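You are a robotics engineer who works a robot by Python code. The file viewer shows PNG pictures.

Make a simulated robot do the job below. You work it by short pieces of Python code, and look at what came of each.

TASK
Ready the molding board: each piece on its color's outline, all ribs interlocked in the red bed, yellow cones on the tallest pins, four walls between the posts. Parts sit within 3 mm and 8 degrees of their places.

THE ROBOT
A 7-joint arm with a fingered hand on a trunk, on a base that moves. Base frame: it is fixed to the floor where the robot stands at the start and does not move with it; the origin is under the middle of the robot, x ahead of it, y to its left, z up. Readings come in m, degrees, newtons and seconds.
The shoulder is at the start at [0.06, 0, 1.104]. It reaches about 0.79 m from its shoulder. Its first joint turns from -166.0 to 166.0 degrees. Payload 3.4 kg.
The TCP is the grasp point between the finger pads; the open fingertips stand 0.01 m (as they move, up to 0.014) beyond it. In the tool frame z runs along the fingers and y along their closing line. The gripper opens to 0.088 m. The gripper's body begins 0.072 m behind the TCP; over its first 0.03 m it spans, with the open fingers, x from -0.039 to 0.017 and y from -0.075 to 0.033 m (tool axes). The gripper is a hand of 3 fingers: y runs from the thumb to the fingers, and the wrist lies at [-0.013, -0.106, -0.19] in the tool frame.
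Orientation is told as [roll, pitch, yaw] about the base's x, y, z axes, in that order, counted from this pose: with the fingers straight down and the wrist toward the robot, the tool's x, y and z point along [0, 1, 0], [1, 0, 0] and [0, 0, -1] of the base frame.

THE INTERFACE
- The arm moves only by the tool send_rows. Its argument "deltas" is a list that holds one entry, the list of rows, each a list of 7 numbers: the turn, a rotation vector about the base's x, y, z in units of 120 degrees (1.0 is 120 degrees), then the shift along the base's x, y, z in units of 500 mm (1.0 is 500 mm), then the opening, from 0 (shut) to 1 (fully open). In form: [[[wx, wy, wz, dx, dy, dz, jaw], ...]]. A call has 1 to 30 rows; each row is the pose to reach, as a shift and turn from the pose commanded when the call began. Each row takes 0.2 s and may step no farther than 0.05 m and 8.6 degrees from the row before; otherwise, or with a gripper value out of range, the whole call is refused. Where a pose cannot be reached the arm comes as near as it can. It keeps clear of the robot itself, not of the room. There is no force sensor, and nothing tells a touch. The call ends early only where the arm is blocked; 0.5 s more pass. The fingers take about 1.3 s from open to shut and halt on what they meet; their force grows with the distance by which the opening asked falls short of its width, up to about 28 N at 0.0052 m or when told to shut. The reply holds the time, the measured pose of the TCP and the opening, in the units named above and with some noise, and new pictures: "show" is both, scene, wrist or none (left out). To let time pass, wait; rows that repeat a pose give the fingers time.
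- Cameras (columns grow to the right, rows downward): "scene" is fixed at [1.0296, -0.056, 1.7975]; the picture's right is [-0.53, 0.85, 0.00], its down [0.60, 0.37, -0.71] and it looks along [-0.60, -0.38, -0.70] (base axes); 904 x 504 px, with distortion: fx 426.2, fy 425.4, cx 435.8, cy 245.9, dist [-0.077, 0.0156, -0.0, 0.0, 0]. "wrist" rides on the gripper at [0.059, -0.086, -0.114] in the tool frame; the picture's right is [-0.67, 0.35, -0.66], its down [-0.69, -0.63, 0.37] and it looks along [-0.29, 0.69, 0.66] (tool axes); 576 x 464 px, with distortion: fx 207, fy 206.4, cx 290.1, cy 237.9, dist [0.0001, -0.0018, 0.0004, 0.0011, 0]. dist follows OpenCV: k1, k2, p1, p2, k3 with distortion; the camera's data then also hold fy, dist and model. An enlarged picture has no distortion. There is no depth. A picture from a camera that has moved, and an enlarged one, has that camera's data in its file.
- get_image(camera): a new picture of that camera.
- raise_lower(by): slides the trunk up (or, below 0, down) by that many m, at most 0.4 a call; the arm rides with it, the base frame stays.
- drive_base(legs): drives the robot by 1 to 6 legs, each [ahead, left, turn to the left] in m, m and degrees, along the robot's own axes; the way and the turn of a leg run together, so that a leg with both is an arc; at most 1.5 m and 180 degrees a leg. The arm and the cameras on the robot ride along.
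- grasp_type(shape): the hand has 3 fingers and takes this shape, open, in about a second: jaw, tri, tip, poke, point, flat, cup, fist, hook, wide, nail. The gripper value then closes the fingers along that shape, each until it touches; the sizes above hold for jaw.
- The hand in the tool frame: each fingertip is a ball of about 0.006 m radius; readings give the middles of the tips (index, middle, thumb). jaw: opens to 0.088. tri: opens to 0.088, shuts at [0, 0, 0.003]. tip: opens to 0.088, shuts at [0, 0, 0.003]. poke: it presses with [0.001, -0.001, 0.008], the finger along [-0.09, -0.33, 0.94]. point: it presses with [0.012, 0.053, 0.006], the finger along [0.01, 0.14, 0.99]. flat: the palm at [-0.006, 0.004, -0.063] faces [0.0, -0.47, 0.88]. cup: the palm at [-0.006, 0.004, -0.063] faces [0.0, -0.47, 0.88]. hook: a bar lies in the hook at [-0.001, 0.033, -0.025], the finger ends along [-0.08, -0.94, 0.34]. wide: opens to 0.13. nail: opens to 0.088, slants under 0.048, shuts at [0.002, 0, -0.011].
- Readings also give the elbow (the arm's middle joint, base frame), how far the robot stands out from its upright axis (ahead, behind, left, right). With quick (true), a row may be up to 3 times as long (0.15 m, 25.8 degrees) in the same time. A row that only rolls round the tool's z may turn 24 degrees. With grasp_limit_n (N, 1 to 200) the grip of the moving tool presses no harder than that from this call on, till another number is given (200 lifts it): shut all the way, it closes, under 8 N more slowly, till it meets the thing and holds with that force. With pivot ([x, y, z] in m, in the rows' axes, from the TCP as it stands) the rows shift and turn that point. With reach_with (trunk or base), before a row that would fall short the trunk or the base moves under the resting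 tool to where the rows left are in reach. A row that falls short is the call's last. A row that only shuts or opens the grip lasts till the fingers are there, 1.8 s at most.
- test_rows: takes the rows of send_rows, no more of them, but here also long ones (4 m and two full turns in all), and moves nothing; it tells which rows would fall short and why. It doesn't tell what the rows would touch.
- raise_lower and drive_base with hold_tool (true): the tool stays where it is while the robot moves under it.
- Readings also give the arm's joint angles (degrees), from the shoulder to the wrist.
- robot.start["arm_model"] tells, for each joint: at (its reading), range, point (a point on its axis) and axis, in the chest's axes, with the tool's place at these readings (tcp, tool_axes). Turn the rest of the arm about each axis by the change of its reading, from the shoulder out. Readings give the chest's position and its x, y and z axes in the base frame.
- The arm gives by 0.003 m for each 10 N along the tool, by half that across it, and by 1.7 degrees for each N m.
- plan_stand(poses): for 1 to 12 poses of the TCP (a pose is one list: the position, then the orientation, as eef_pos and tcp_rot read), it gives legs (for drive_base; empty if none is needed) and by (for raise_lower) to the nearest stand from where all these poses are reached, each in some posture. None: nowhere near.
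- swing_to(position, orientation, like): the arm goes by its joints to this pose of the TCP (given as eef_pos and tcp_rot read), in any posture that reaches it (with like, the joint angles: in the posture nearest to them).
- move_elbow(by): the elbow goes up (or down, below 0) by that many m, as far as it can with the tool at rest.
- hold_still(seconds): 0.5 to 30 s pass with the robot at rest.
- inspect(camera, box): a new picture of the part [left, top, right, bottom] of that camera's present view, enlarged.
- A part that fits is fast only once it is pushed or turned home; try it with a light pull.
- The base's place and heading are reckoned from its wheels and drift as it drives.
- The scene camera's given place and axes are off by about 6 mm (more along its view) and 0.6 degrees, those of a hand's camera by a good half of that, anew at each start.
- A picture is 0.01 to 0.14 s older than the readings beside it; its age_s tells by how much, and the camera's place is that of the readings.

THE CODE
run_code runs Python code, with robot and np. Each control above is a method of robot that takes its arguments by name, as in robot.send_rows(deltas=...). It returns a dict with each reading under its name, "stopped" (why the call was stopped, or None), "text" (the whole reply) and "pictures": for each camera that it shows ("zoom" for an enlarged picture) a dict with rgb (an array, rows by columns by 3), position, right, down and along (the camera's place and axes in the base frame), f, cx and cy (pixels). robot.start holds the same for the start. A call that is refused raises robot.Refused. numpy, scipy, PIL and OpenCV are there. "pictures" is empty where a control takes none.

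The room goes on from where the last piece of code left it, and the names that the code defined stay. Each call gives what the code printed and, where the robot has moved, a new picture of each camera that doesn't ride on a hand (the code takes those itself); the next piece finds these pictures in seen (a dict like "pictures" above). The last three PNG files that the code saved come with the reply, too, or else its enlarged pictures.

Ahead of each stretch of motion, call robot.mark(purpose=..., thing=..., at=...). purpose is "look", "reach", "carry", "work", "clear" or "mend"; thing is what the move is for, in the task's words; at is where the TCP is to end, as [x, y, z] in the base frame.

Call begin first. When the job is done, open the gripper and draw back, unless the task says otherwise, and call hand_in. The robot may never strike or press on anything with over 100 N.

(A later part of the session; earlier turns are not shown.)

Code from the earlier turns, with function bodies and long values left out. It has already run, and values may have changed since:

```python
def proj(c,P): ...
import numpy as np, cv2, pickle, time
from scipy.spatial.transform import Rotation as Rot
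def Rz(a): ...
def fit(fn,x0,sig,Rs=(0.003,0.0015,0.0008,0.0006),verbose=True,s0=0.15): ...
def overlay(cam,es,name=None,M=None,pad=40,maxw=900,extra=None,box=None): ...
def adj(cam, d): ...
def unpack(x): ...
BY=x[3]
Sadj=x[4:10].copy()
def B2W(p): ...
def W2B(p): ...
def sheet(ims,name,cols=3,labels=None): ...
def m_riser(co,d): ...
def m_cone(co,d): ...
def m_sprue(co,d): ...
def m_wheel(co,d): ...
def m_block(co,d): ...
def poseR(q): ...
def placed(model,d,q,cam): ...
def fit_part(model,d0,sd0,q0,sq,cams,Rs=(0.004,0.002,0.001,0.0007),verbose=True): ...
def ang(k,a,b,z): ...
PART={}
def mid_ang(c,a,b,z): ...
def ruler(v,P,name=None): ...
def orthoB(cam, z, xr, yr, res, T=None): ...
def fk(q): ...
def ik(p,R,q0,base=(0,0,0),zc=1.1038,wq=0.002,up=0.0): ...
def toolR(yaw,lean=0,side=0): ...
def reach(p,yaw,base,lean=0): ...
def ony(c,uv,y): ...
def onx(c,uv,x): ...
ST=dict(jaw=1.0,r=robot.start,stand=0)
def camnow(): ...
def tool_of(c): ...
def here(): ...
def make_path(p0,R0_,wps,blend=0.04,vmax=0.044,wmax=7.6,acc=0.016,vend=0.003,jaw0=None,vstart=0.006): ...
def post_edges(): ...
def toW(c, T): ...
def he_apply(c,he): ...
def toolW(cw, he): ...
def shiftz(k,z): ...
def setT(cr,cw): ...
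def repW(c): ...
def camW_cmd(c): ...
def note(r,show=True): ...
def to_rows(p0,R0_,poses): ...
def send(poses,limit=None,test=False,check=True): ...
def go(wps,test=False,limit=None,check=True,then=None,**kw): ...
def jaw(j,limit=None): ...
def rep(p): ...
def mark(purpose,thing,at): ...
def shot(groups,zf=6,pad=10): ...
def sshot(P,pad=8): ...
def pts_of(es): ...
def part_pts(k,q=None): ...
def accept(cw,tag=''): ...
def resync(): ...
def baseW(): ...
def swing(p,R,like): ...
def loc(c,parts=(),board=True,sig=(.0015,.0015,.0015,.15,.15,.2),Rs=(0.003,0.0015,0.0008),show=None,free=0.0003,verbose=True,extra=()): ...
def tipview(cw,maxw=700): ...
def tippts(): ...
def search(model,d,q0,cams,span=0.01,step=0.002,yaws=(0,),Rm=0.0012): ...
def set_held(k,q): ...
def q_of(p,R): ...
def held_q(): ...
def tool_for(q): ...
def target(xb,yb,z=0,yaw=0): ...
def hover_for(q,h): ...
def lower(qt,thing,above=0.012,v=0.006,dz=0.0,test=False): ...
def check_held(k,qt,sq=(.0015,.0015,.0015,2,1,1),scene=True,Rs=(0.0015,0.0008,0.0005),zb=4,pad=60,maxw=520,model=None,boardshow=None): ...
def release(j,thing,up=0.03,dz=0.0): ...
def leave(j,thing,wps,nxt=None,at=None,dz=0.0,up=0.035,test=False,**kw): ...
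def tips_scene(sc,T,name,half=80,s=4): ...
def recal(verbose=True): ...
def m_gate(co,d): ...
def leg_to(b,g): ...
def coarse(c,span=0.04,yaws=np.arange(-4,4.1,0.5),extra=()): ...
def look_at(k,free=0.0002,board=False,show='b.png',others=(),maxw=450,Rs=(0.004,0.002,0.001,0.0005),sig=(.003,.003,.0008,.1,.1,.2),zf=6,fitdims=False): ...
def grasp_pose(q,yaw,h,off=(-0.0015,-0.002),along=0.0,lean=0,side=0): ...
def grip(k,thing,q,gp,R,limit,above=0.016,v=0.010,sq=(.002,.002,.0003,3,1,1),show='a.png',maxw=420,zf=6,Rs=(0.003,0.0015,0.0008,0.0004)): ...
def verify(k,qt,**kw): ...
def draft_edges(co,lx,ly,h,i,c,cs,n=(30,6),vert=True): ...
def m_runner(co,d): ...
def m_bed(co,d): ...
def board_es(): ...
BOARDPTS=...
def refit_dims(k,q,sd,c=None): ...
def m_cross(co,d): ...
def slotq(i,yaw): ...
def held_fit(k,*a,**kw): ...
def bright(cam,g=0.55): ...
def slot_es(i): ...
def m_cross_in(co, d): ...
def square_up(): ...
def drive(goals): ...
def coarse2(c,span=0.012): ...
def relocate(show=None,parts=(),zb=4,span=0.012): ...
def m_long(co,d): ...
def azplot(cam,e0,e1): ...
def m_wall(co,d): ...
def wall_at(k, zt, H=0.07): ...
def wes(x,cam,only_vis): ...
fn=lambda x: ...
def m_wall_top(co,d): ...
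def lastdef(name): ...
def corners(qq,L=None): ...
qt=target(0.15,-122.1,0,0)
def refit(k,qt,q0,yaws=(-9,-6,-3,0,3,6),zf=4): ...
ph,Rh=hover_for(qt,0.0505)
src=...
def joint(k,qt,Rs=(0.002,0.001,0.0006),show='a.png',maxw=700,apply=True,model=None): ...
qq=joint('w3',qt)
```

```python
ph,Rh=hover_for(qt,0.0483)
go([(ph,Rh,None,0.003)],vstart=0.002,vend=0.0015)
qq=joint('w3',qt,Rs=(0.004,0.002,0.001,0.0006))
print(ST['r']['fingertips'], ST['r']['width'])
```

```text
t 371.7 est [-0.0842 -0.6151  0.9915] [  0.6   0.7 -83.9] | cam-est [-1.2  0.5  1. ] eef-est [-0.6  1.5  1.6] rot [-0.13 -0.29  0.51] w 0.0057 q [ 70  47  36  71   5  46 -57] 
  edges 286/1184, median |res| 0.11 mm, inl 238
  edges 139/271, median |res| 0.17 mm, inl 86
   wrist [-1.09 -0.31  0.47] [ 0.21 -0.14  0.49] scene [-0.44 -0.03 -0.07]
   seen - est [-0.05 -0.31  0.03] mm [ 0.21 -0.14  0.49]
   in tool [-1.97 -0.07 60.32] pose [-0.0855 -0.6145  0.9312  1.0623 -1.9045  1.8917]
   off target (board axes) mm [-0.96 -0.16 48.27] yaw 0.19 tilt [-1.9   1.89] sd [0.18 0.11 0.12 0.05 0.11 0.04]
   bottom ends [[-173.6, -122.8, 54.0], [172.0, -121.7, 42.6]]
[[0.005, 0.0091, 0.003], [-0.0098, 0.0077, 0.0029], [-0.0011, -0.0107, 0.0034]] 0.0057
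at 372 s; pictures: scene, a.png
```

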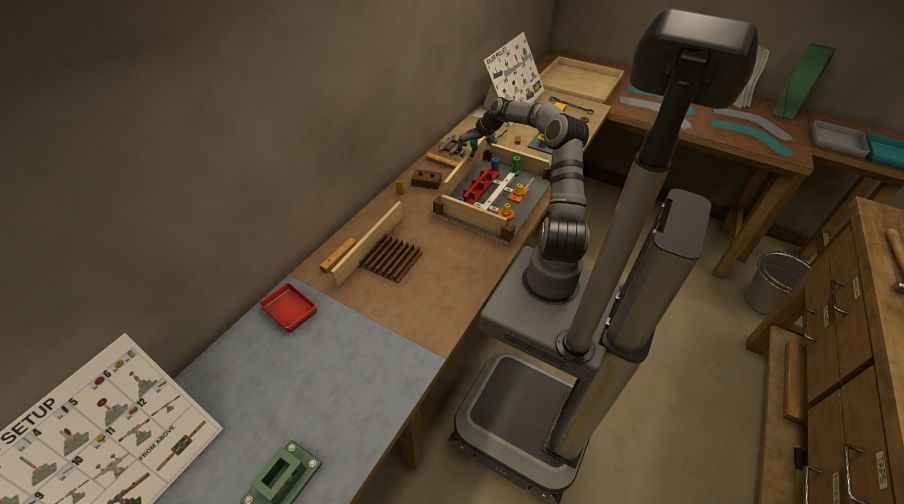

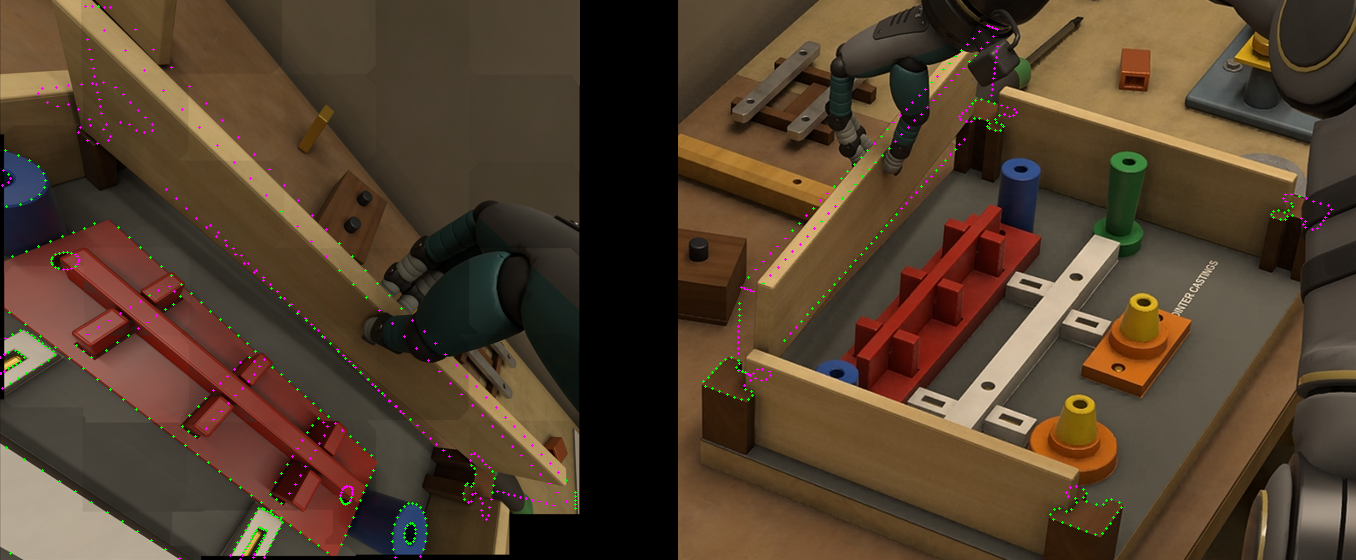

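```python
src='''
def refit(k,q0,yaws=(-9,-6,-3,0,3,6,9),zf=4):
    P=PART[k]; pts=np.vstack([part_pts(k,np.r_[q0[:3],q0[3]+y,q0[4:]]) for y in (min(yaws),0,max(yaws))])
    cw=shot([(pts,zf)],pad=14); cs=sshot(pts,16); res=[]
    for y in yaws:
        qq,dd,sd,Ms,ce=fit_part(P['m'],P['d'],np.zeros(len(P['d'])),np.r_[q0[:3],q0[3]+y,q0[4:]],(.003,.003,.003,3,3,3),[cw,cs],Rs=(0.006,0.003,0.0015,0.0008,0.0005),verbose=False)
        res.append((float(np.prod(sd[:6])),y,qq))
    res.sort(key=lambda r:r[0])
    for r in res[:3]: print('   start',r[1],'%.2e'%r[0],np.round(r[2],4))
    set_held(k,res[0][2]); return res[0][2]
'''
open('lib21.py','a').write(src); exec(src)
refit('w3',np.r_[qt[:2],qt[2]+0.0483,qt[3],0,0])
qq=joint('w3',qt)
print(ST['r']['fingertips'], ST['r']['width'])
```

```text
start 6 2.41e-18 [-0.0847 -0.6162  0.9311  4.9063 -2.4336 -0.0812]
   start 3 2.41e-18 [-0.0847 -0.6162  0.9311  4.9061 -2.4326 -0.0811]
   start 0 5.89e-18 [-0.0858 -0.615   0.9337  4.4018 -2.9531  0.7633]
   in tool [-1.36  1.71 60.36] pose [-0.0847 -0.6162  0.9311  4.9063 -2.4336 -0.0812]
  edges 380/1184, median |res| 0.08 mm, inl 341
  edges 186/271, median |res| 0.13 mm, inl 128
   wrist [-0.19  0.41 -0.02] [-0.11 -0.04  0.02] scene [-0.21  0.01  0.12]
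   seen - est [-0.07  0.18  0.11] mm [-0.11 -0.04  0.02]
   in tool [-1.49  1.65 60.35] pose [-0.0849 -0.6161  0.9313  4.9415 -2.4454 -0.17  ]
   off target (board axes) mm [-0.34 -1.76 48.33] yaw 4.07 tilt [-2.45 -0.17] sd [0.1  0.05 0.08 0.02 0.05 0.02]
   bottom ends [[-172.6, -136.1, 47.8], [172.3, -111.6, 48.8]]
[[0.005, 0.0091, 0.003], [-0.0098, 0.0077, 0.0029], [-0.0011, -0.0107, 0.0034]] 0.0057
at 372 s; pictures: a.png
```

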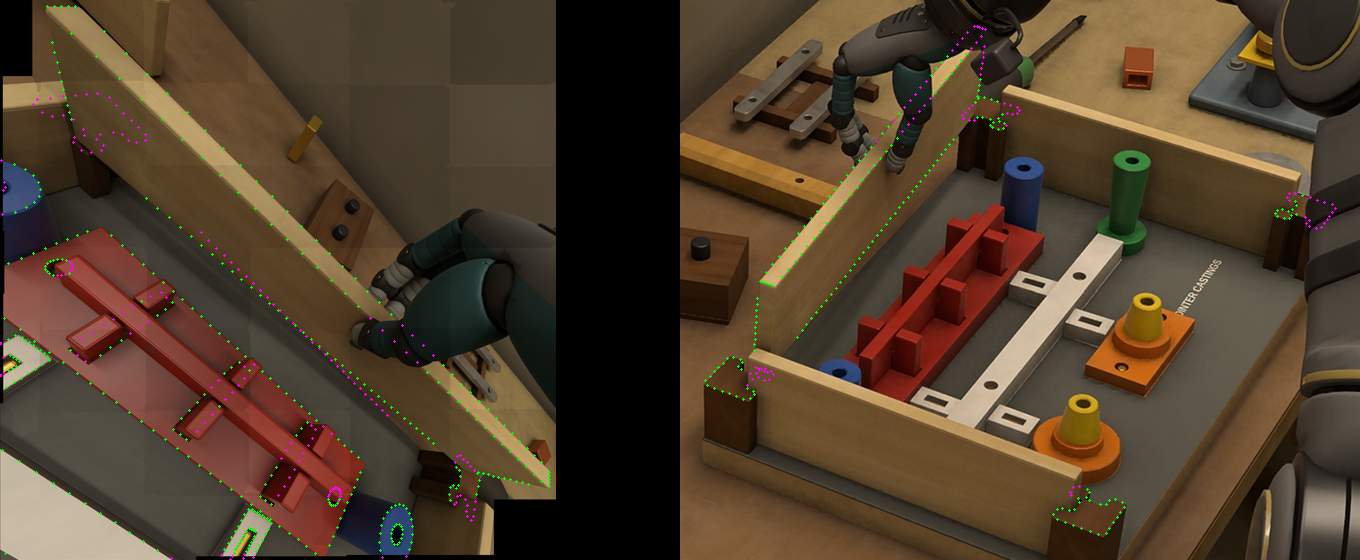

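```python
ph,Rh=hover_for(qt,0.0483)
go([(ph,Rh,None,0.006)],vstart=0.003,vend=0.002)
print(ST['r']['fingertips'], ST['r']['width'])
refit('w3',np.r_[qt[:2],qt[2]+0.0483,qt[3],0,0],yaws=(-6,-3,0,3,6))
qq=joint('w3',qt)
```

```text
t 373.2 est [-0.0837 -0.6161  0.9916] [  0.7   3.3 -87.5] | cam-est [-1.1  0.7 -0.4] eef-est [-0.4  0.8  0.5] rot [-0.23 -0.01 -0.21] w 0.006 q [ 67  46  33  71   3  45 -50] 
[[0.005, 0.0091, 0.003], [-0.0098, 0.0077, 0.0029], [-0.0002, -0.011, 0.0032]] 0.006
   start 0 2.38e-18 [-0.0842 -0.6143  0.9311  0.7141  0.0006 -0.0047]
   start -3 7.83e-18 [-0.0849 -0.6132  0.9333  0.2397 -0.6427  0.755 ]
   start 3 3.14e-17 [-0.0886 -0.6142  0.9317  1.2521 -0.7465 -1.0501]
   in tool [-1.14  1.71 60.44] pose [-0.0842 -0.6143  0.9311  0.7141  0.0006 -0.0047]
  edges 412/1184, median |res| 0.08 mm, inl 375
  edges 178/271, median |res| 0.11 mm, inl 128
   wrist [-0.46  0.38 -0.3 ] [-0.09 -0.01 -0.17] scene [-0.17  0.12  0.21]
   seen - est [-0.68  0.35 -0.18] mm [-0.09 -0.01 -0.17]
   in tool [-1.24  1.73 60.41] pose [-0.085  -0.6141  0.931   0.567  -0.0886 -0.0468]
   off target (board axes) mm [-0.4   0.2  48.06] yaw -0.31 tilt [-0.09 -0.05] sd [0.1  0.05 0.09 0.02 0.06 0.03]
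   bottom ends [[-173.1, -121.0, 47.9], [172.6, -122.8, 48.2]]
at 373 s; pictures: scene, a.png
```

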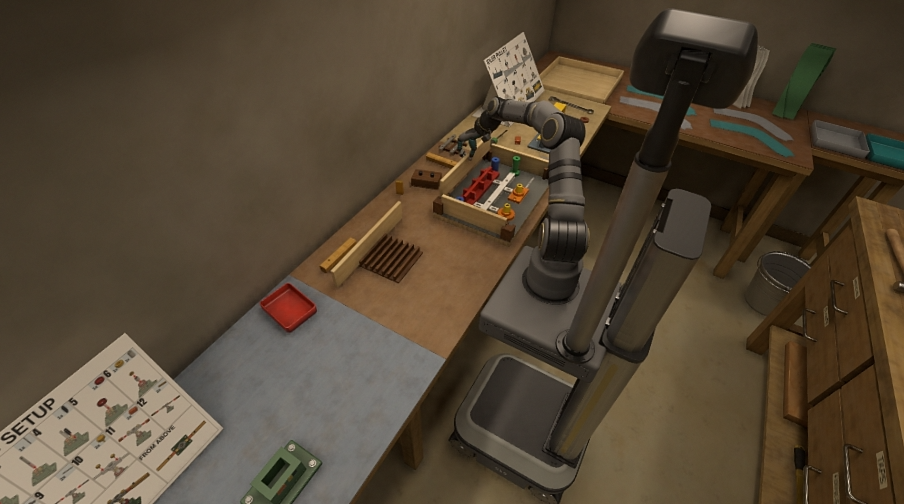

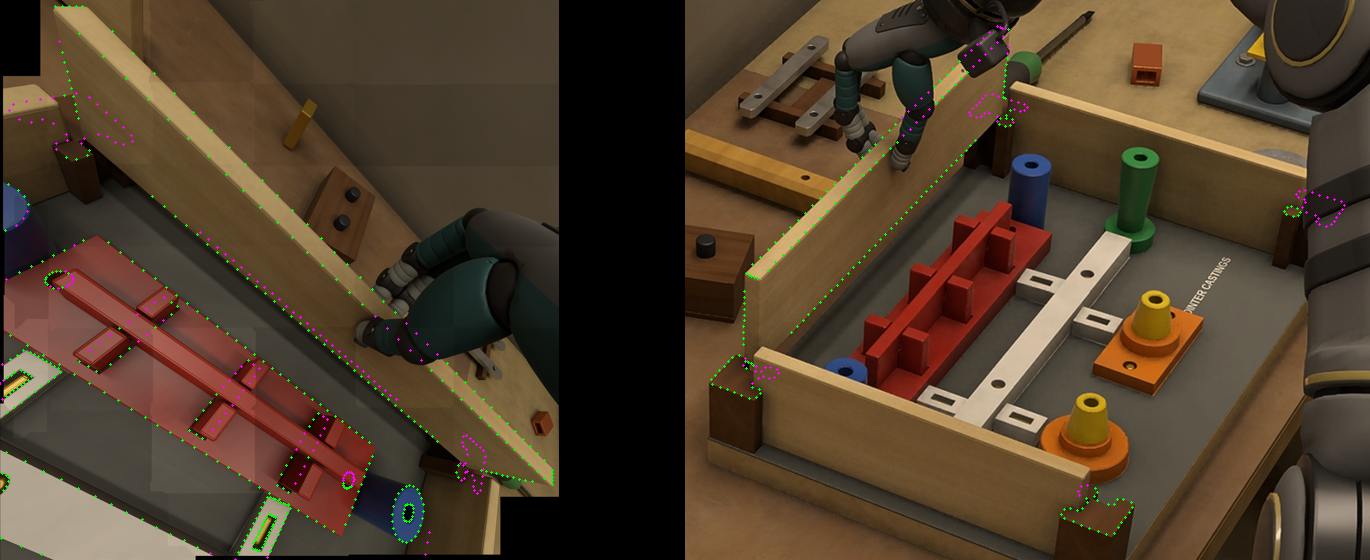

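```python
pt,Rt=tool_for(qt)
mark('carry','wall',pt)
go([(pt+[0,0,0.0472],Rt,None,0.002),(pt+[0,0,0.0405],Rt,None,0.003)],blend=0.0005,vstart=0.0015,vend=0.002)
print(ST['r']['fingertips'], ST['r']['width'])
qq=joint('w3',qt,Rs=(0.004,0.002,0.001,0.0006))
```

```text
t 374.3 est [-0.0839 -0.616   0.9838] [  0.7   3.3 -87.3] | cam-est [-0.4  1.4 -0.2] eef-est [0.3 0.9 0.7] rot [-0.11 -0.16  0.02] w 0.006 q [ 67  46  33  72   3  44 -51] 
[[0.005, 0.0091, 0.003], [-0.0098, 0.0077, 0.0029], [-0.0002, -0.011, 0.0032]] 0.006
  edges 358/1184, median |res| 0.08 mm, inl 325
  edges 178/271, median |res| 0.12 mm, inl 123
   wrist [-0.17  0.59  0.17] [-0.11 -0.11  0.05] scene [-0.35  0.1   0.09]
   seen - est [0.12 0.32 0.23] mm [-0.11 -0.11  0.05]
   in tool [ 0.33  1.84 60.39] pose [-0.0828 -0.6141  0.9237  0.7955 -0.1438 -1.56  ]
   off target (board axes) mm [ 1.8   0.14 40.75] yaw -0.08 tilt [-0.14 -1.56] sd [0.11 0.05 0.09 0.02 0.06 0.03]
   bottom ends [[-170.9, -121.7, 36.0], [174.8, -122.2, 45.5]]
at 374 s; pictures: scene, a.png
```

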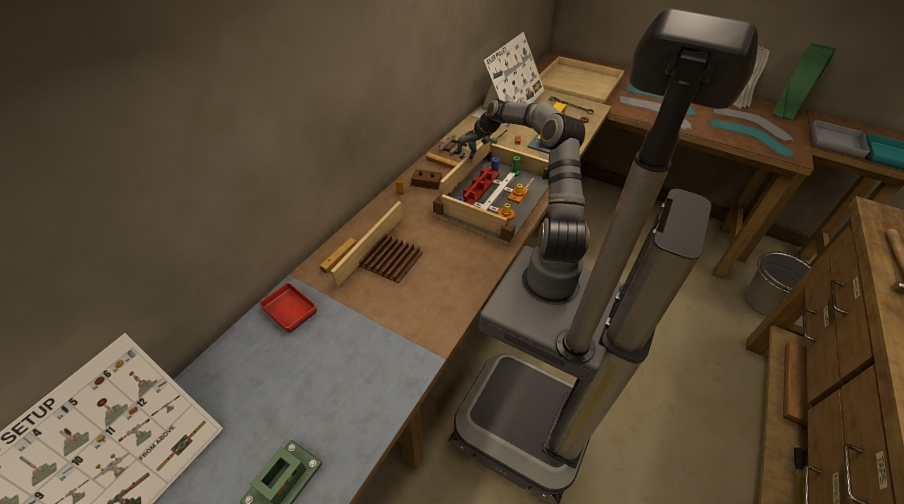

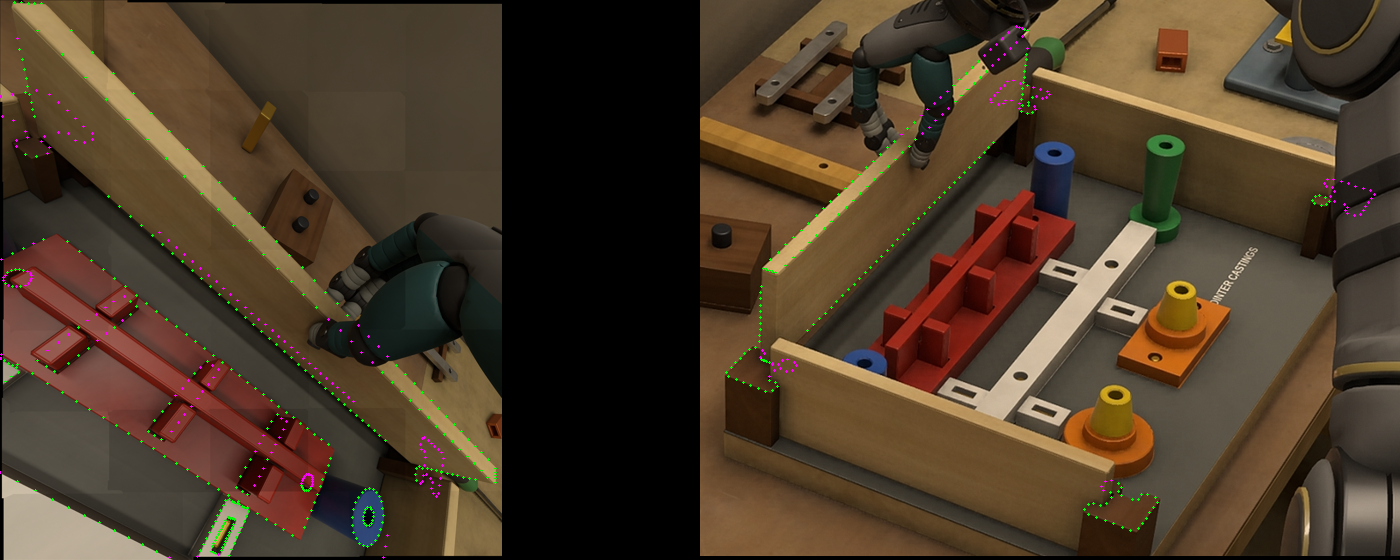

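```python
q1=qq.copy(); q1[:3]+=Rz(BY)@[-0.0019,0,0.0002]
p1,R1=tool_for(q1)
q2=q1.copy(); q2[:3]+=[0,0,-0.0022]
p2,R2=tool_for(q2)
go([(p1,R1,None,0.0012),(p2,R2,None,0.0015)],blend=0.0003,vstart=0.0012,vend=0.0012)
print(ST['r']['fingertips'], ST['r']['width'])
qq=joint('w3',qt,Rs=(0.004,0.002,0.001,0.0006))
```

```text
t 375.3 est [-0.0857 -0.6157  0.9821] [  0.8   3.2 -87.3] | cam-est [-0.7 -1.5  0. ] eef-est [-0.3 -0.6 -0.3] rot [-0.14 -0.07  0.03] w 0.006 q [ 67  47  33  71   3  44 -51] 
[[0.005, 0.0091, 0.003], [-0.0098, 0.0077, 0.0029], [-0.0009, -0.0109, 0.0032]] 0.006
  edges 353/1184, median |res| 0.07 mm, inl 319
  edges 179/271, median |res| 0.12 mm, inl 124
   wrist [ 0.04 -0.22 -0.49] [-0.01 -0.02 -0.01] scene [-0.29  0.1   0.13]
   seen - est [ 0.07 -0.23 -0.5 ] mm [-0.01 -0.02 -0.01]
   in tool [ 0.71  1.79 60.41] pose [-0.0842 -0.6143  0.9212  0.9557 -0.0809 -1.8839]
   off target (board axes) mm [ 0.38 -0.05 38.25] yaw 0.08 tilt [-0.08 -1.88] sd [0.1  0.05 0.09 0.02 0.06 0.03]
   bottom ends [[-172.3, -122.4, 32.6], [173.3, -121.9, 43.9]]
at 375 s; pictures: scene, a.png
```

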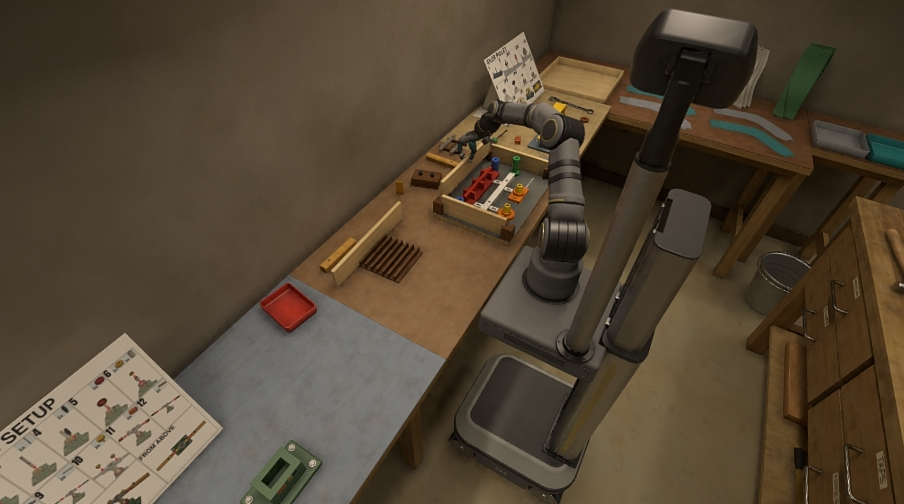

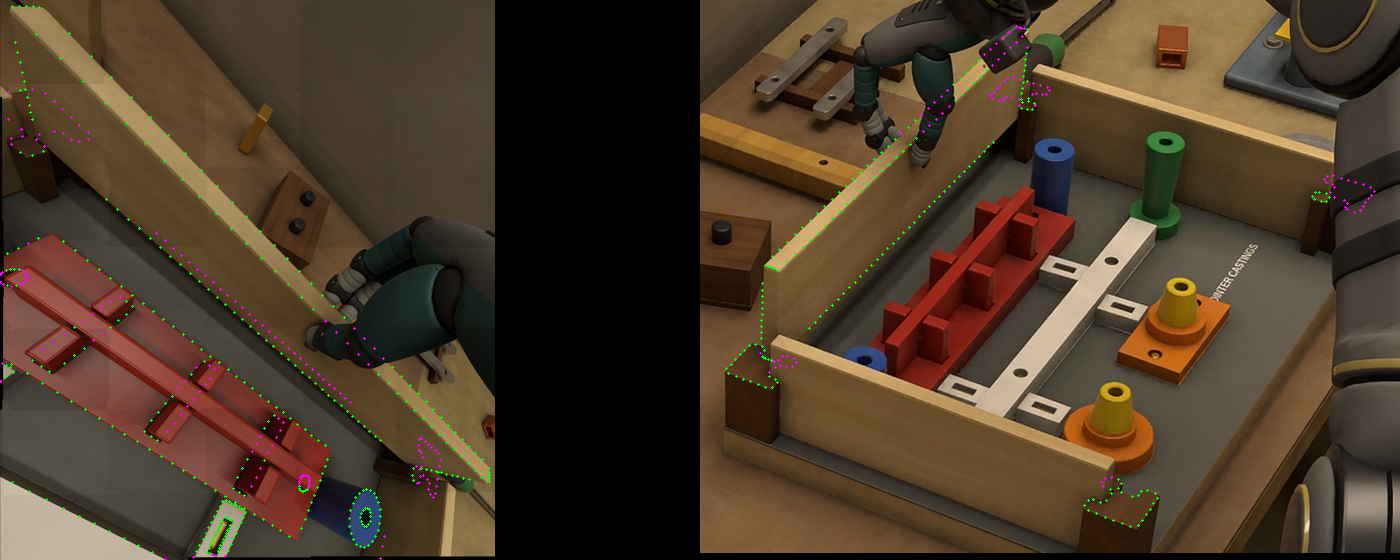

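```python
q1=qt.copy(); q1[2]+=0.030; q1[:3]+=Rz(BY)@[-0.0002,0,0]
p1,R1=tool_for(q1)
go([(p1,R1,None,0.004)],vstart=0.002,vend=0.003)
print(ST['r']['fingertips'], ST['r']['width'])
qq=joint('w3',qt,Rs=(0.004,0.002,0.001,0.0006))
```

```text
t 376.7 est [-0.0842 -0.616   0.9734] [ -1.1   3.3 -87.5] | cam-est [-0.3  0.5 -0.5] eef-est [1.9 2.  1.4] rot [0.   0.27 0.16] w 0.006 q [ 66  46  32  74   2  40 -52] 
[[0.005, 0.0091, 0.003], [-0.0098, 0.0077, 0.0029], [-0.0003, -0.0109, 0.0028]] 0.006
  edges 342/1184, median |res| 0.08 mm, inl 311
  edges 183/271, median |res| 0.11 mm, inl 150
   wrist [ 1.01  0.91 -0.02] [-0.14  0.24  0.15] scene [-0.31  0.18  0.13]
   seen - est [0.74 0.49 0.41] mm [-0.14  0.24  0.15]
   in tool [ 6.2   2.28 60.07] pose [-0.0788 -0.6142  0.9135  0.8162 -0.4888 -5.1644]
   off target (board axes) mm [ 5.8   0.01 30.6 ] yaw -0.06 tilt [-0.49 -5.16] sd [0.13 0.05 0.09 0.02 0.05 0.03]
   bottom ends [[-166.2, -121.9, 15.0], [178.1, -122.3, 46.2]]
at 377 s; pictures: scene, a.png
```

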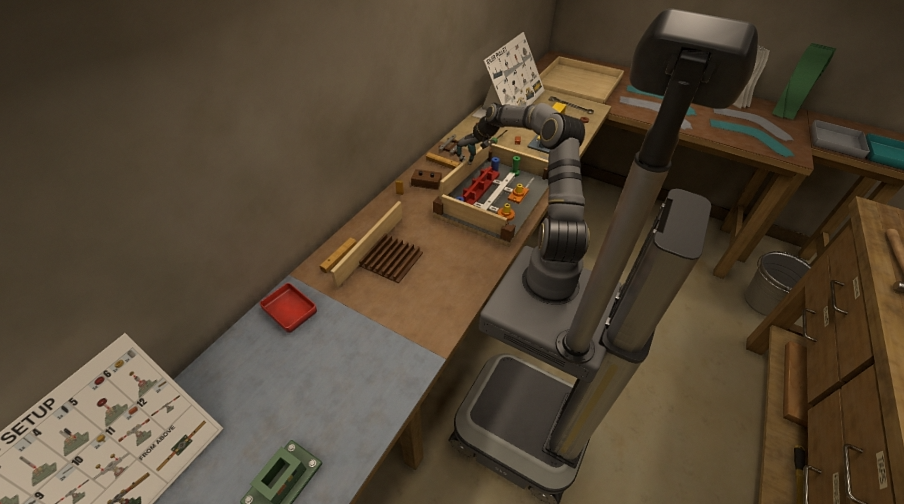

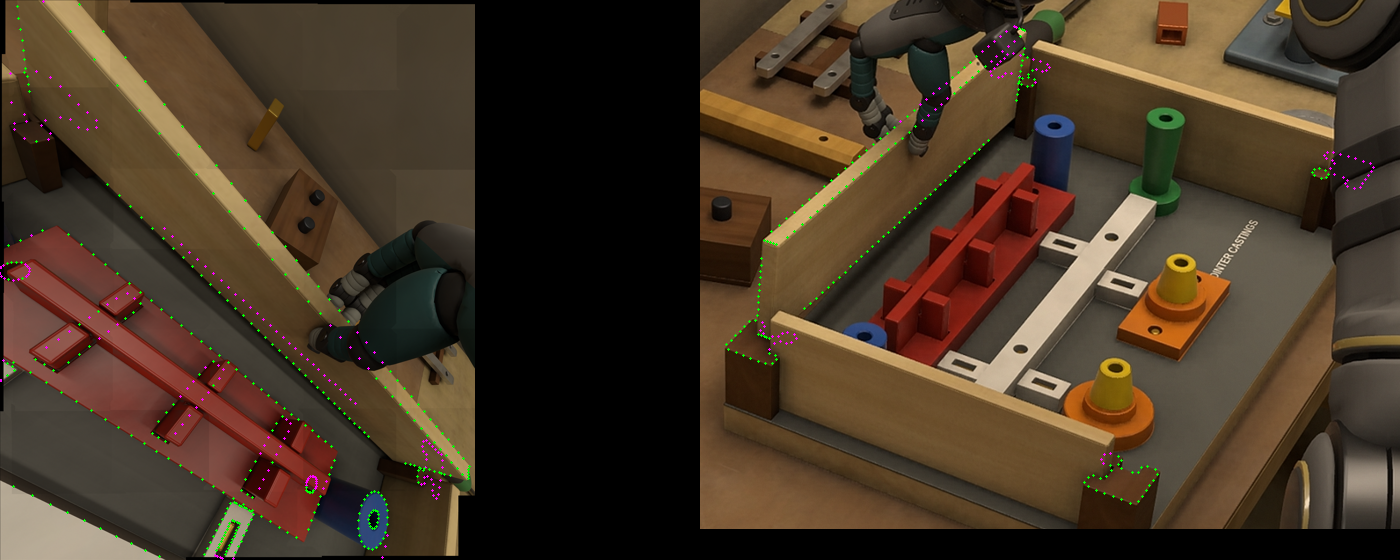

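```python
def endpose(qt,zl,zr,dx=0.0,dy=0.0,L=0.3458):
    q=qt.copy(); q[5]=np.degrees(np.arcsin((zl-zr)/L)); q[2]+=(zl+zr)/2; q[:3]+=Rz(BY)@[dx,dy,0]; return q
def showpath(poses,L=0.3468):
    for P_ in poses:
        pw=P_[0]+P_[1]@ST['hp']; Rw=P_[1]@ST['hR']
        print([np.round(W2B(pw+Rw@[sx*L/2,0,-0.0006])*1000,1).tolist() for sx in (-1,1)])
q1=endpose(qt,0.0405,0.0478,dx=-0.0001); corners(q1)
p1,R1=tool_for(q1)
wps=[(p1,R1,None,0.005)]
showpath(make_path(ST['p'],ST['R'],wps,vstart=0.002,vend=0.002))
mark('mend','wall',p1)
go(wps,vstart=0.002,vend=0.002)
print(ST['r']['fingertips'], ST['r']['width'])
qq=joint('w3',qt,Rs=(0.006,0.003,0.0015,0.001,0.0006))
```

```text
bottom ends [[-172.8, -122.1, 40.5], [172.9, -122.1, 47.8]]
[[-168.0, -121.9, 19.3], [177.7, -122.2, 45.9]]
[[-169.4, -122.0, 24.5], [176.7, -122.2, 46.2]]
[[-170.8, -122.0, 29.7], [175.6, -122.2, 46.5]]
[[-172.1, -122.1, 35.0], [174.5, -122.1, 46.9]]
[[-173.3, -122.1, 39.9], [173.4, -122.1, 47.2]]
t 378.1 est [-0.0852 -0.616   0.9875] [ -5.3   3.8 -87.5] | cam-est [-0.7  0.8 -0.4] eef-est [-1.   1.4  1.1] rot [ 0.16  0.07 -0.21] w 0.006 q [ 65  43  31  76   0  39 -50] 
[[0.005, 0.0091, 0.003], [-0.0098, 0.0077, 0.0029], [-0.0003, -0.0109, 0.0028]] 0.006
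  edges 352/1184, median |res| 0.06 mm, inl 322
  edges 175/271, median |res| 0.10 mm, inl 116
   wrist [-0.2  -1.04 -0.03] [ 0.16 -0.13 -0.23] scene [-0.34  0.11  0.11]
   seen - est [-0.26 -0.48 -0.39] mm [ 0.16 -0.13 -0.23]
   in tool [ 4.92  1.95 60.31] pose [-0.0861 -0.6143  0.9266  0.7117  0.4337  0.0932]
   off target (board axes) mm [-1.51 -0.01 43.66] yaw -0.16 tilt [0.43 0.09] sd [0.11 0.05 0.09 0.02 0.06 0.03]
   bottom ends [[-174.2, -121.6, 43.9], [171.5, -122.6, 43.4]]
at 378 s; pictures: scene, a.png
```

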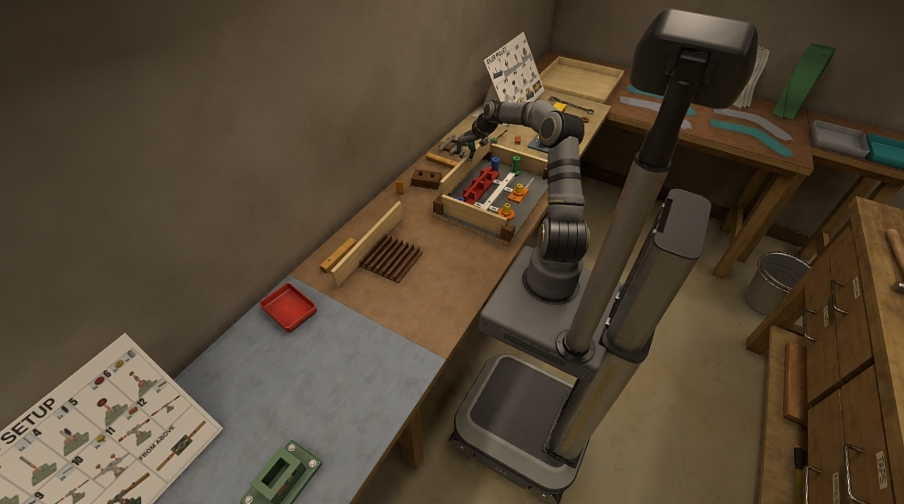

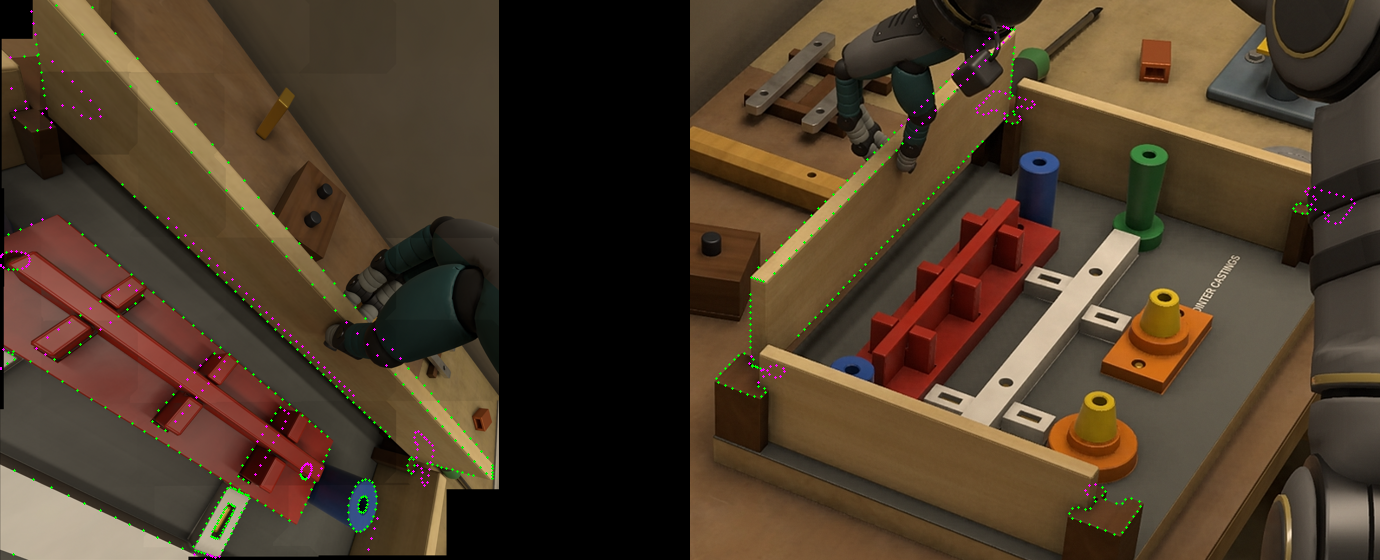

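```python
p=ST['p'].copy(); R=ST['R'].copy()
d=Rz(BY)@[0.0009,0,0]
mark('carry','wall',tool_for(qt)[0])
go([(p+d+[0,0,-0.0005],R,None,0.0015),(p+d+[0,0,-0.0065],R,None,0.003)],blend=0.0003,vstart=0.0012,vend=0.002)
print(ST['r']['fingertips'], ST['r']['width'])
qq=joint('w3',qt,Rs=(0.006,0.003,0.0015,0.001,0.0006))
```

```text
t 379.0 est [-0.0846 -0.6165  0.9806] [ -5.2   3.9 -87.7] | cam-est [ 0.  -0.3 -0.3] eef-est [0.  0.2 0.5] rot [-0.03  0.16  0.07] w 0.006 q [ 65  43  31  77   0  38 -50] 
[[0.005, 0.0091, 0.003], [-0.0098, 0.0077, 0.0029], [-0.0003, -0.0109, 0.0028]] 0.006
  edges 353/1184, median |res| 0.07 mm, inl 330
  edges 168/271, median |res| 0.11 mm, inl 129
   wrist [0.13 0.2  0.22] [0.06 0.21 0.03] scene [-0.38  0.15  0.07]
   seen - est [-0.23  0.27  0.38] mm [0.06 0.21 0.03]
   in tool [ 2.46  1.43 60.54] pose [-0.0881 -0.6136  0.9205  0.5374  0.913   2.7709]
   off target (board axes) mm [-3.53  0.78 37.58] yaw -0.34 tilt [0.91 2.77] sd [0.09 0.05 0.09 0.02 0.05 0.03]
   bottom ends [[-176.1, -120.3, 45.9], [169.3, -122.3, 29.2]]
at 379 s; pictures: scene, a.png
```

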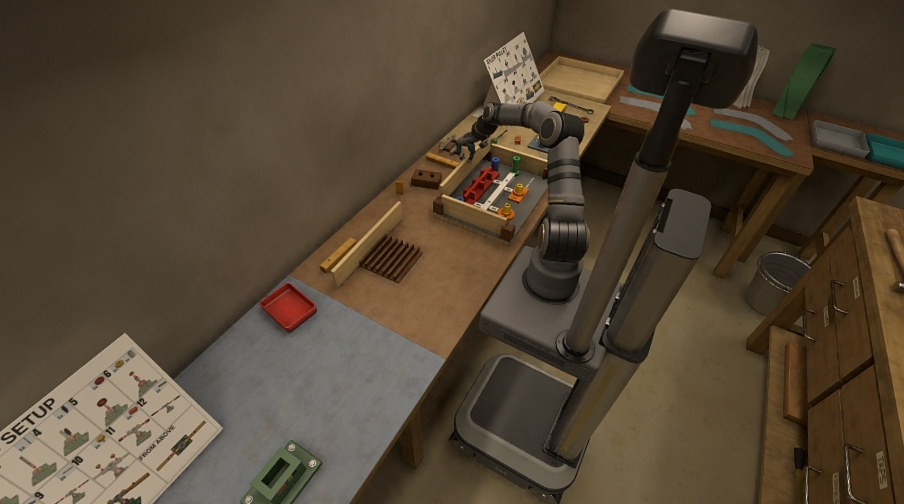

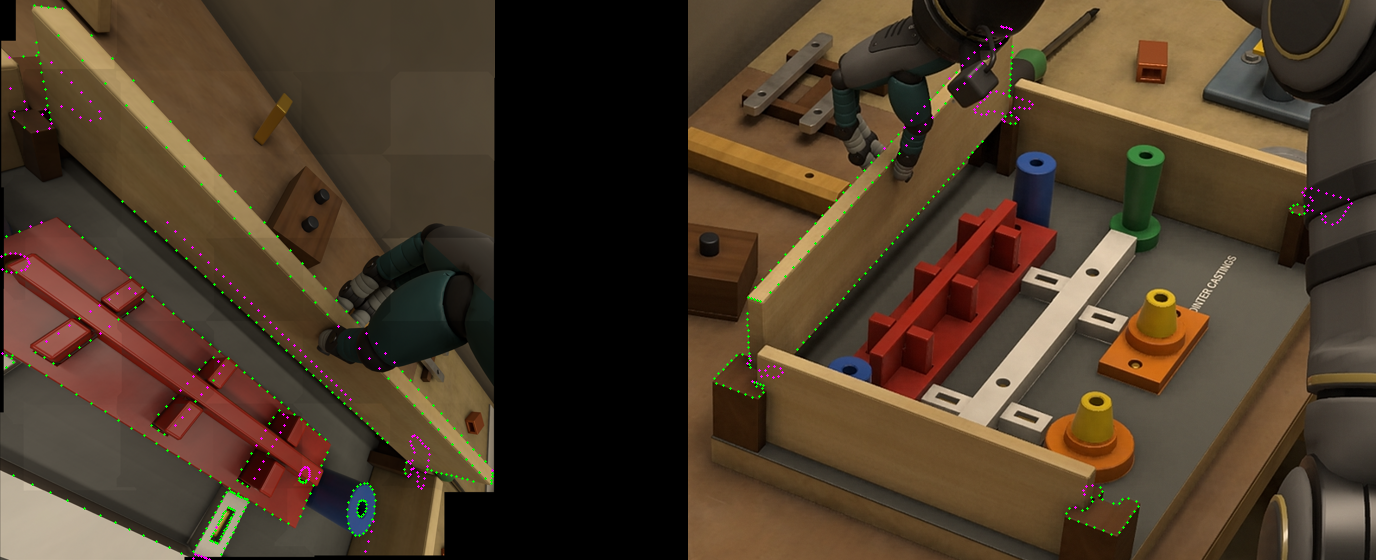

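```python
from PIL import Image
def zat(P,cam,half,name=None):
    if cam=='wrist':
        cw=camW_cmd(camnow()); uv=proj(cw,np.array([P]))[0]; W_,H_=576,464
    else:
        uv=proj(adj(robot.start['pictures']['scene'],Sadj),np.array([P]))[0]; W_,H_=904,504
    hw,hh=W_/12,H_/12
    x0=int(np.clip(uv[0]-hw,0,W_-2*hw)); y0=int(np.clip(uv[1]-hh,0,H_-2*hh))
    z=robot.inspect(camera=cam,box=[x0,y0,int(x0+2*hw),int(y0+2*hh)])['pictures']['zoom']
    im=z['rgb']; cx,cy=int((uv[0]-x0)*6),int((uv[1]-y0)*6)
    a=im[max(cy-half,0):cy+half,max(cx-half,0):cx+half].astype(float)
    a=(255*(a/255)**0.6).astype(np.uint8)
    return Image.fromarray(a).resize((600,600),Image.BICUBIC)
ims=[zat(B2W([-0.172,-0.120,0.045]),'wrist',150),zat(B2W([-0.172,-0.120,0.045]),'scene',60),zat(B2W([0.172,-0.120,0.045]),'wrist',150),zat(B2W([0.175,0.122,0.045]),'scene',70)]
S_=Image.new('RGB',(1200,1200))
for i,im in enumerate(ims): S_.paste(im,((i%2)*600,(i//2)*600))
S_.save('c.png')
```

```text
at 379 s; pictures: c.png
```

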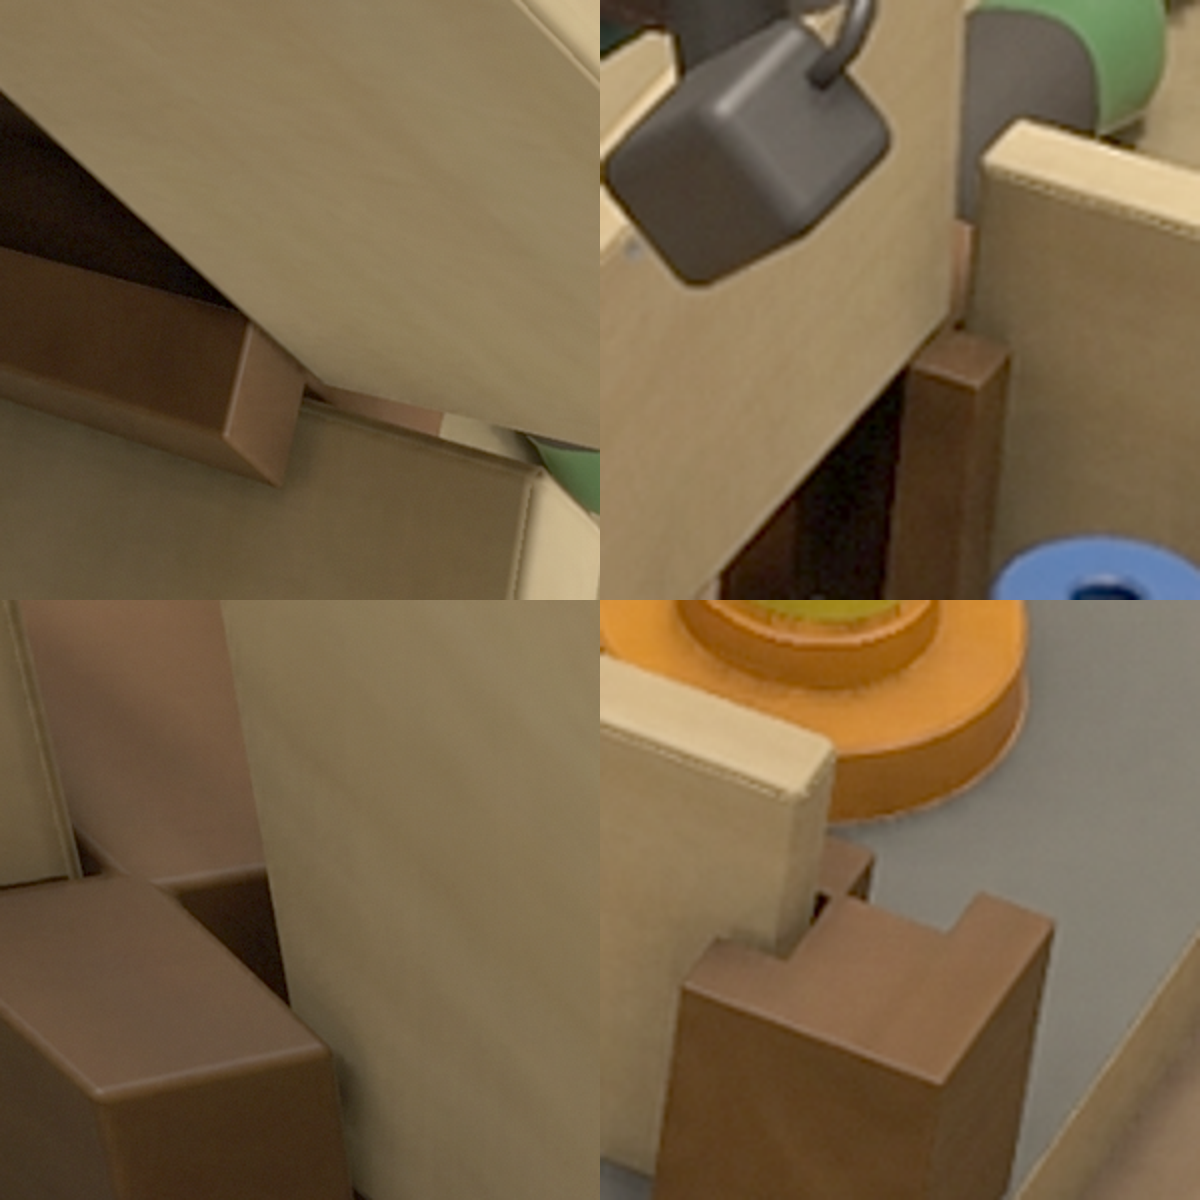

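```python
p=ST['p'].copy(); R=ST['R'].copy()
R1=Rz(0.42)@Rot.from_rotvec(np.radians(-0.5)*(Rz(BY)@[1,0,0])).as_matrix()@R
p1=p+Rz(BY)@[0.0023,-0.0003,0]
showpath([(p1,R1,0)])
mark('mend','wall',p1)
go([(p1,R1,None,0.0015)],vstart=0.001,vend=0.001)
print(ST['r']['fingertips'], ST['r']['width'])
qq=joint('w3',qt,Rs=(0.006,0.003,0.0015,0.001,0.0006))
def pinch(qq): print('   pinch level x,y,z',np.round(W2B(qq[:3]+poseR(qq)@[0,0,0.058])*1000,2))
pinch(qq)
```

```text
[[-174.3, -122.3, 45.3], [172.1, -122.0, 28.6]]
t 380.0 est [-0.0825 -0.6165  0.981 ] [ -5.4   3.5 -87.3] | cam-est [0.7 1.5 0.6] eef-est [-1.2  0.9  0.9] rot [ 0.18 -0.29  0.1 ] w 0.006 q [ 65  43  31  77   1  38 -51] 
[[0.005, 0.0091, 0.003], [-0.0098, 0.0077, 0.0029], [-0.0003, -0.0109, 0.0028]] 0.006
  edges 348/1184, median |res| 0.07 mm, inl 329
  edges 173/271, median |res| 0.09 mm, inl 134
   wrist [-0.92 -0.3   0.19] [ 0.09 -0.17  0.04] scene [-0.27  0.16  0.17]
   seen - est [-0.53 -0.17 -0.13] mm [ 0.09 -0.17  0.04]
   in tool [ 1.47  1.42 60.59] pose [-0.0872 -0.6145  0.9204  0.8094  0.4645  3.6377]
   off target (board axes) mm [-2.59 -0.16 37.46] yaw -0.06 tilt [0.46 3.64] sd [0.11 0.05 0.09 0.02 0.05 0.03]
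   bottom ends [[-175.0, -122.1, 48.4], [170.1, -122.5, 26.5]]
   pinch level x,y,z [   1.24 -122.74   95.34]
at 380 s; pictures: scene, a.png
```

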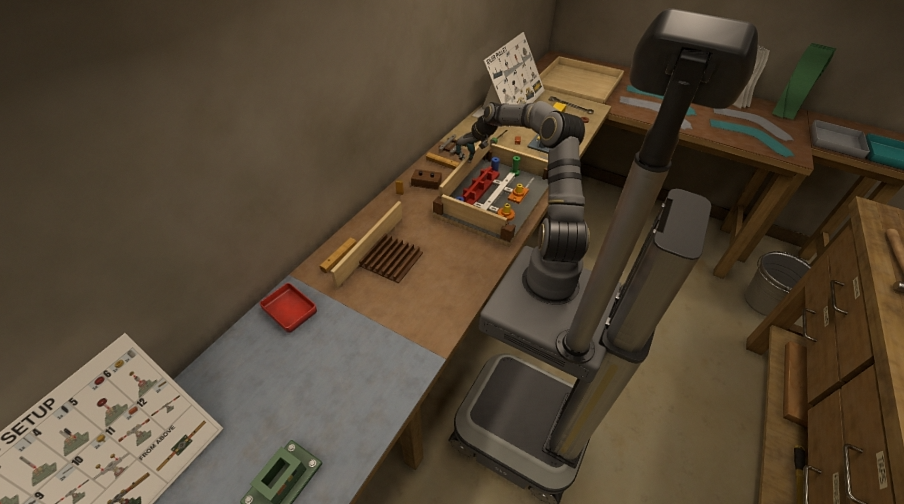

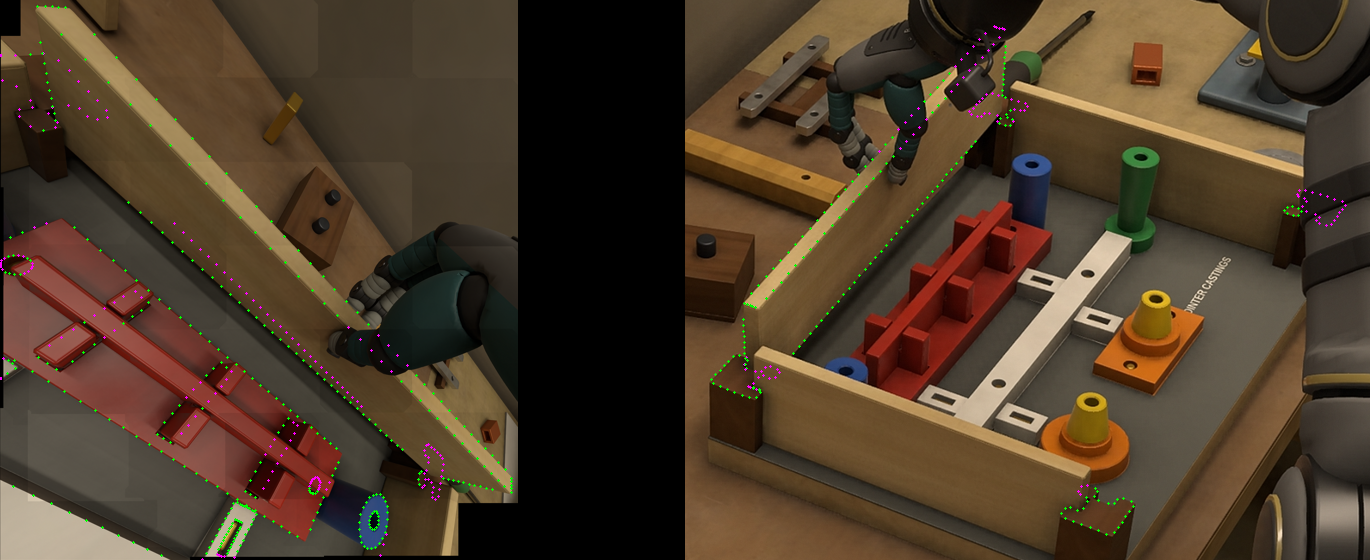

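```python
q1=endpose(qt,0.0460,0.0325,dx=0.0); corners(q1); pinch(q1)
p1,R1=tool_for(q1)
go([(p1,R1,None,0.002)],vstart=0.0015,vend=0.0015)
print(ST['r']['fingertips'], ST['r']['width'])
qq=joint('w3',qt,Rs=(0.006,0.003,0.0015,0.001,0.0006)); pinch(qq)
```

```text
bottom ends [[-172.6, -122.1, 46.0], [172.9, -122.1, 32.5]]
   pinch level x,y,z [   2.41 -122.1    97.21]
t 381.2 est [-0.0819 -0.616   0.9827] [ -3.8   3.1 -87. ] | cam-est [0.2 0.6 0.7] eef-est [-0.7 -0.5  0.9] rot [ 0.02  0.05 -0.08] w 0.006 q [ 66  43  32  77   2  39 -51] 
[[0.005, 0.0091, 0.003], [-0.0098, 0.0077, 0.0029], [-0.0003, -0.0109, 0.0028]] 0.006
  edges 350/1184, median |res| 0.07 mm, inl 323
  edges 178/271, median |res| 0.10 mm, inl 131
   wrist [ 0.69 -0.48 -0.36] [0.06 0.24 0.07] scene [-0.24  0.18  0.2 ]
   seen - est [ 0.33 -0.44 -0.2 ] mm [0.06 0.24 0.07]
   in tool [ 1.01  1.39 60.68] pose [-0.085  -0.6147  0.9219  0.8251  0.1263  3.0423]
   off target (board axes) mm [-0.39 -0.36 39.  ] yaw -0.05 tilt [0.13 3.04] sd [0.11 0.05 0.09 0.02 0.06 0.03]
   bottom ends [[-172.9, -122.3, 48.2], [172.4, -122.6, 29.8]]
   pinch level x,y,z [   2.83 -122.59   96.92]
at 381 s; pictures: scene, a.png
```

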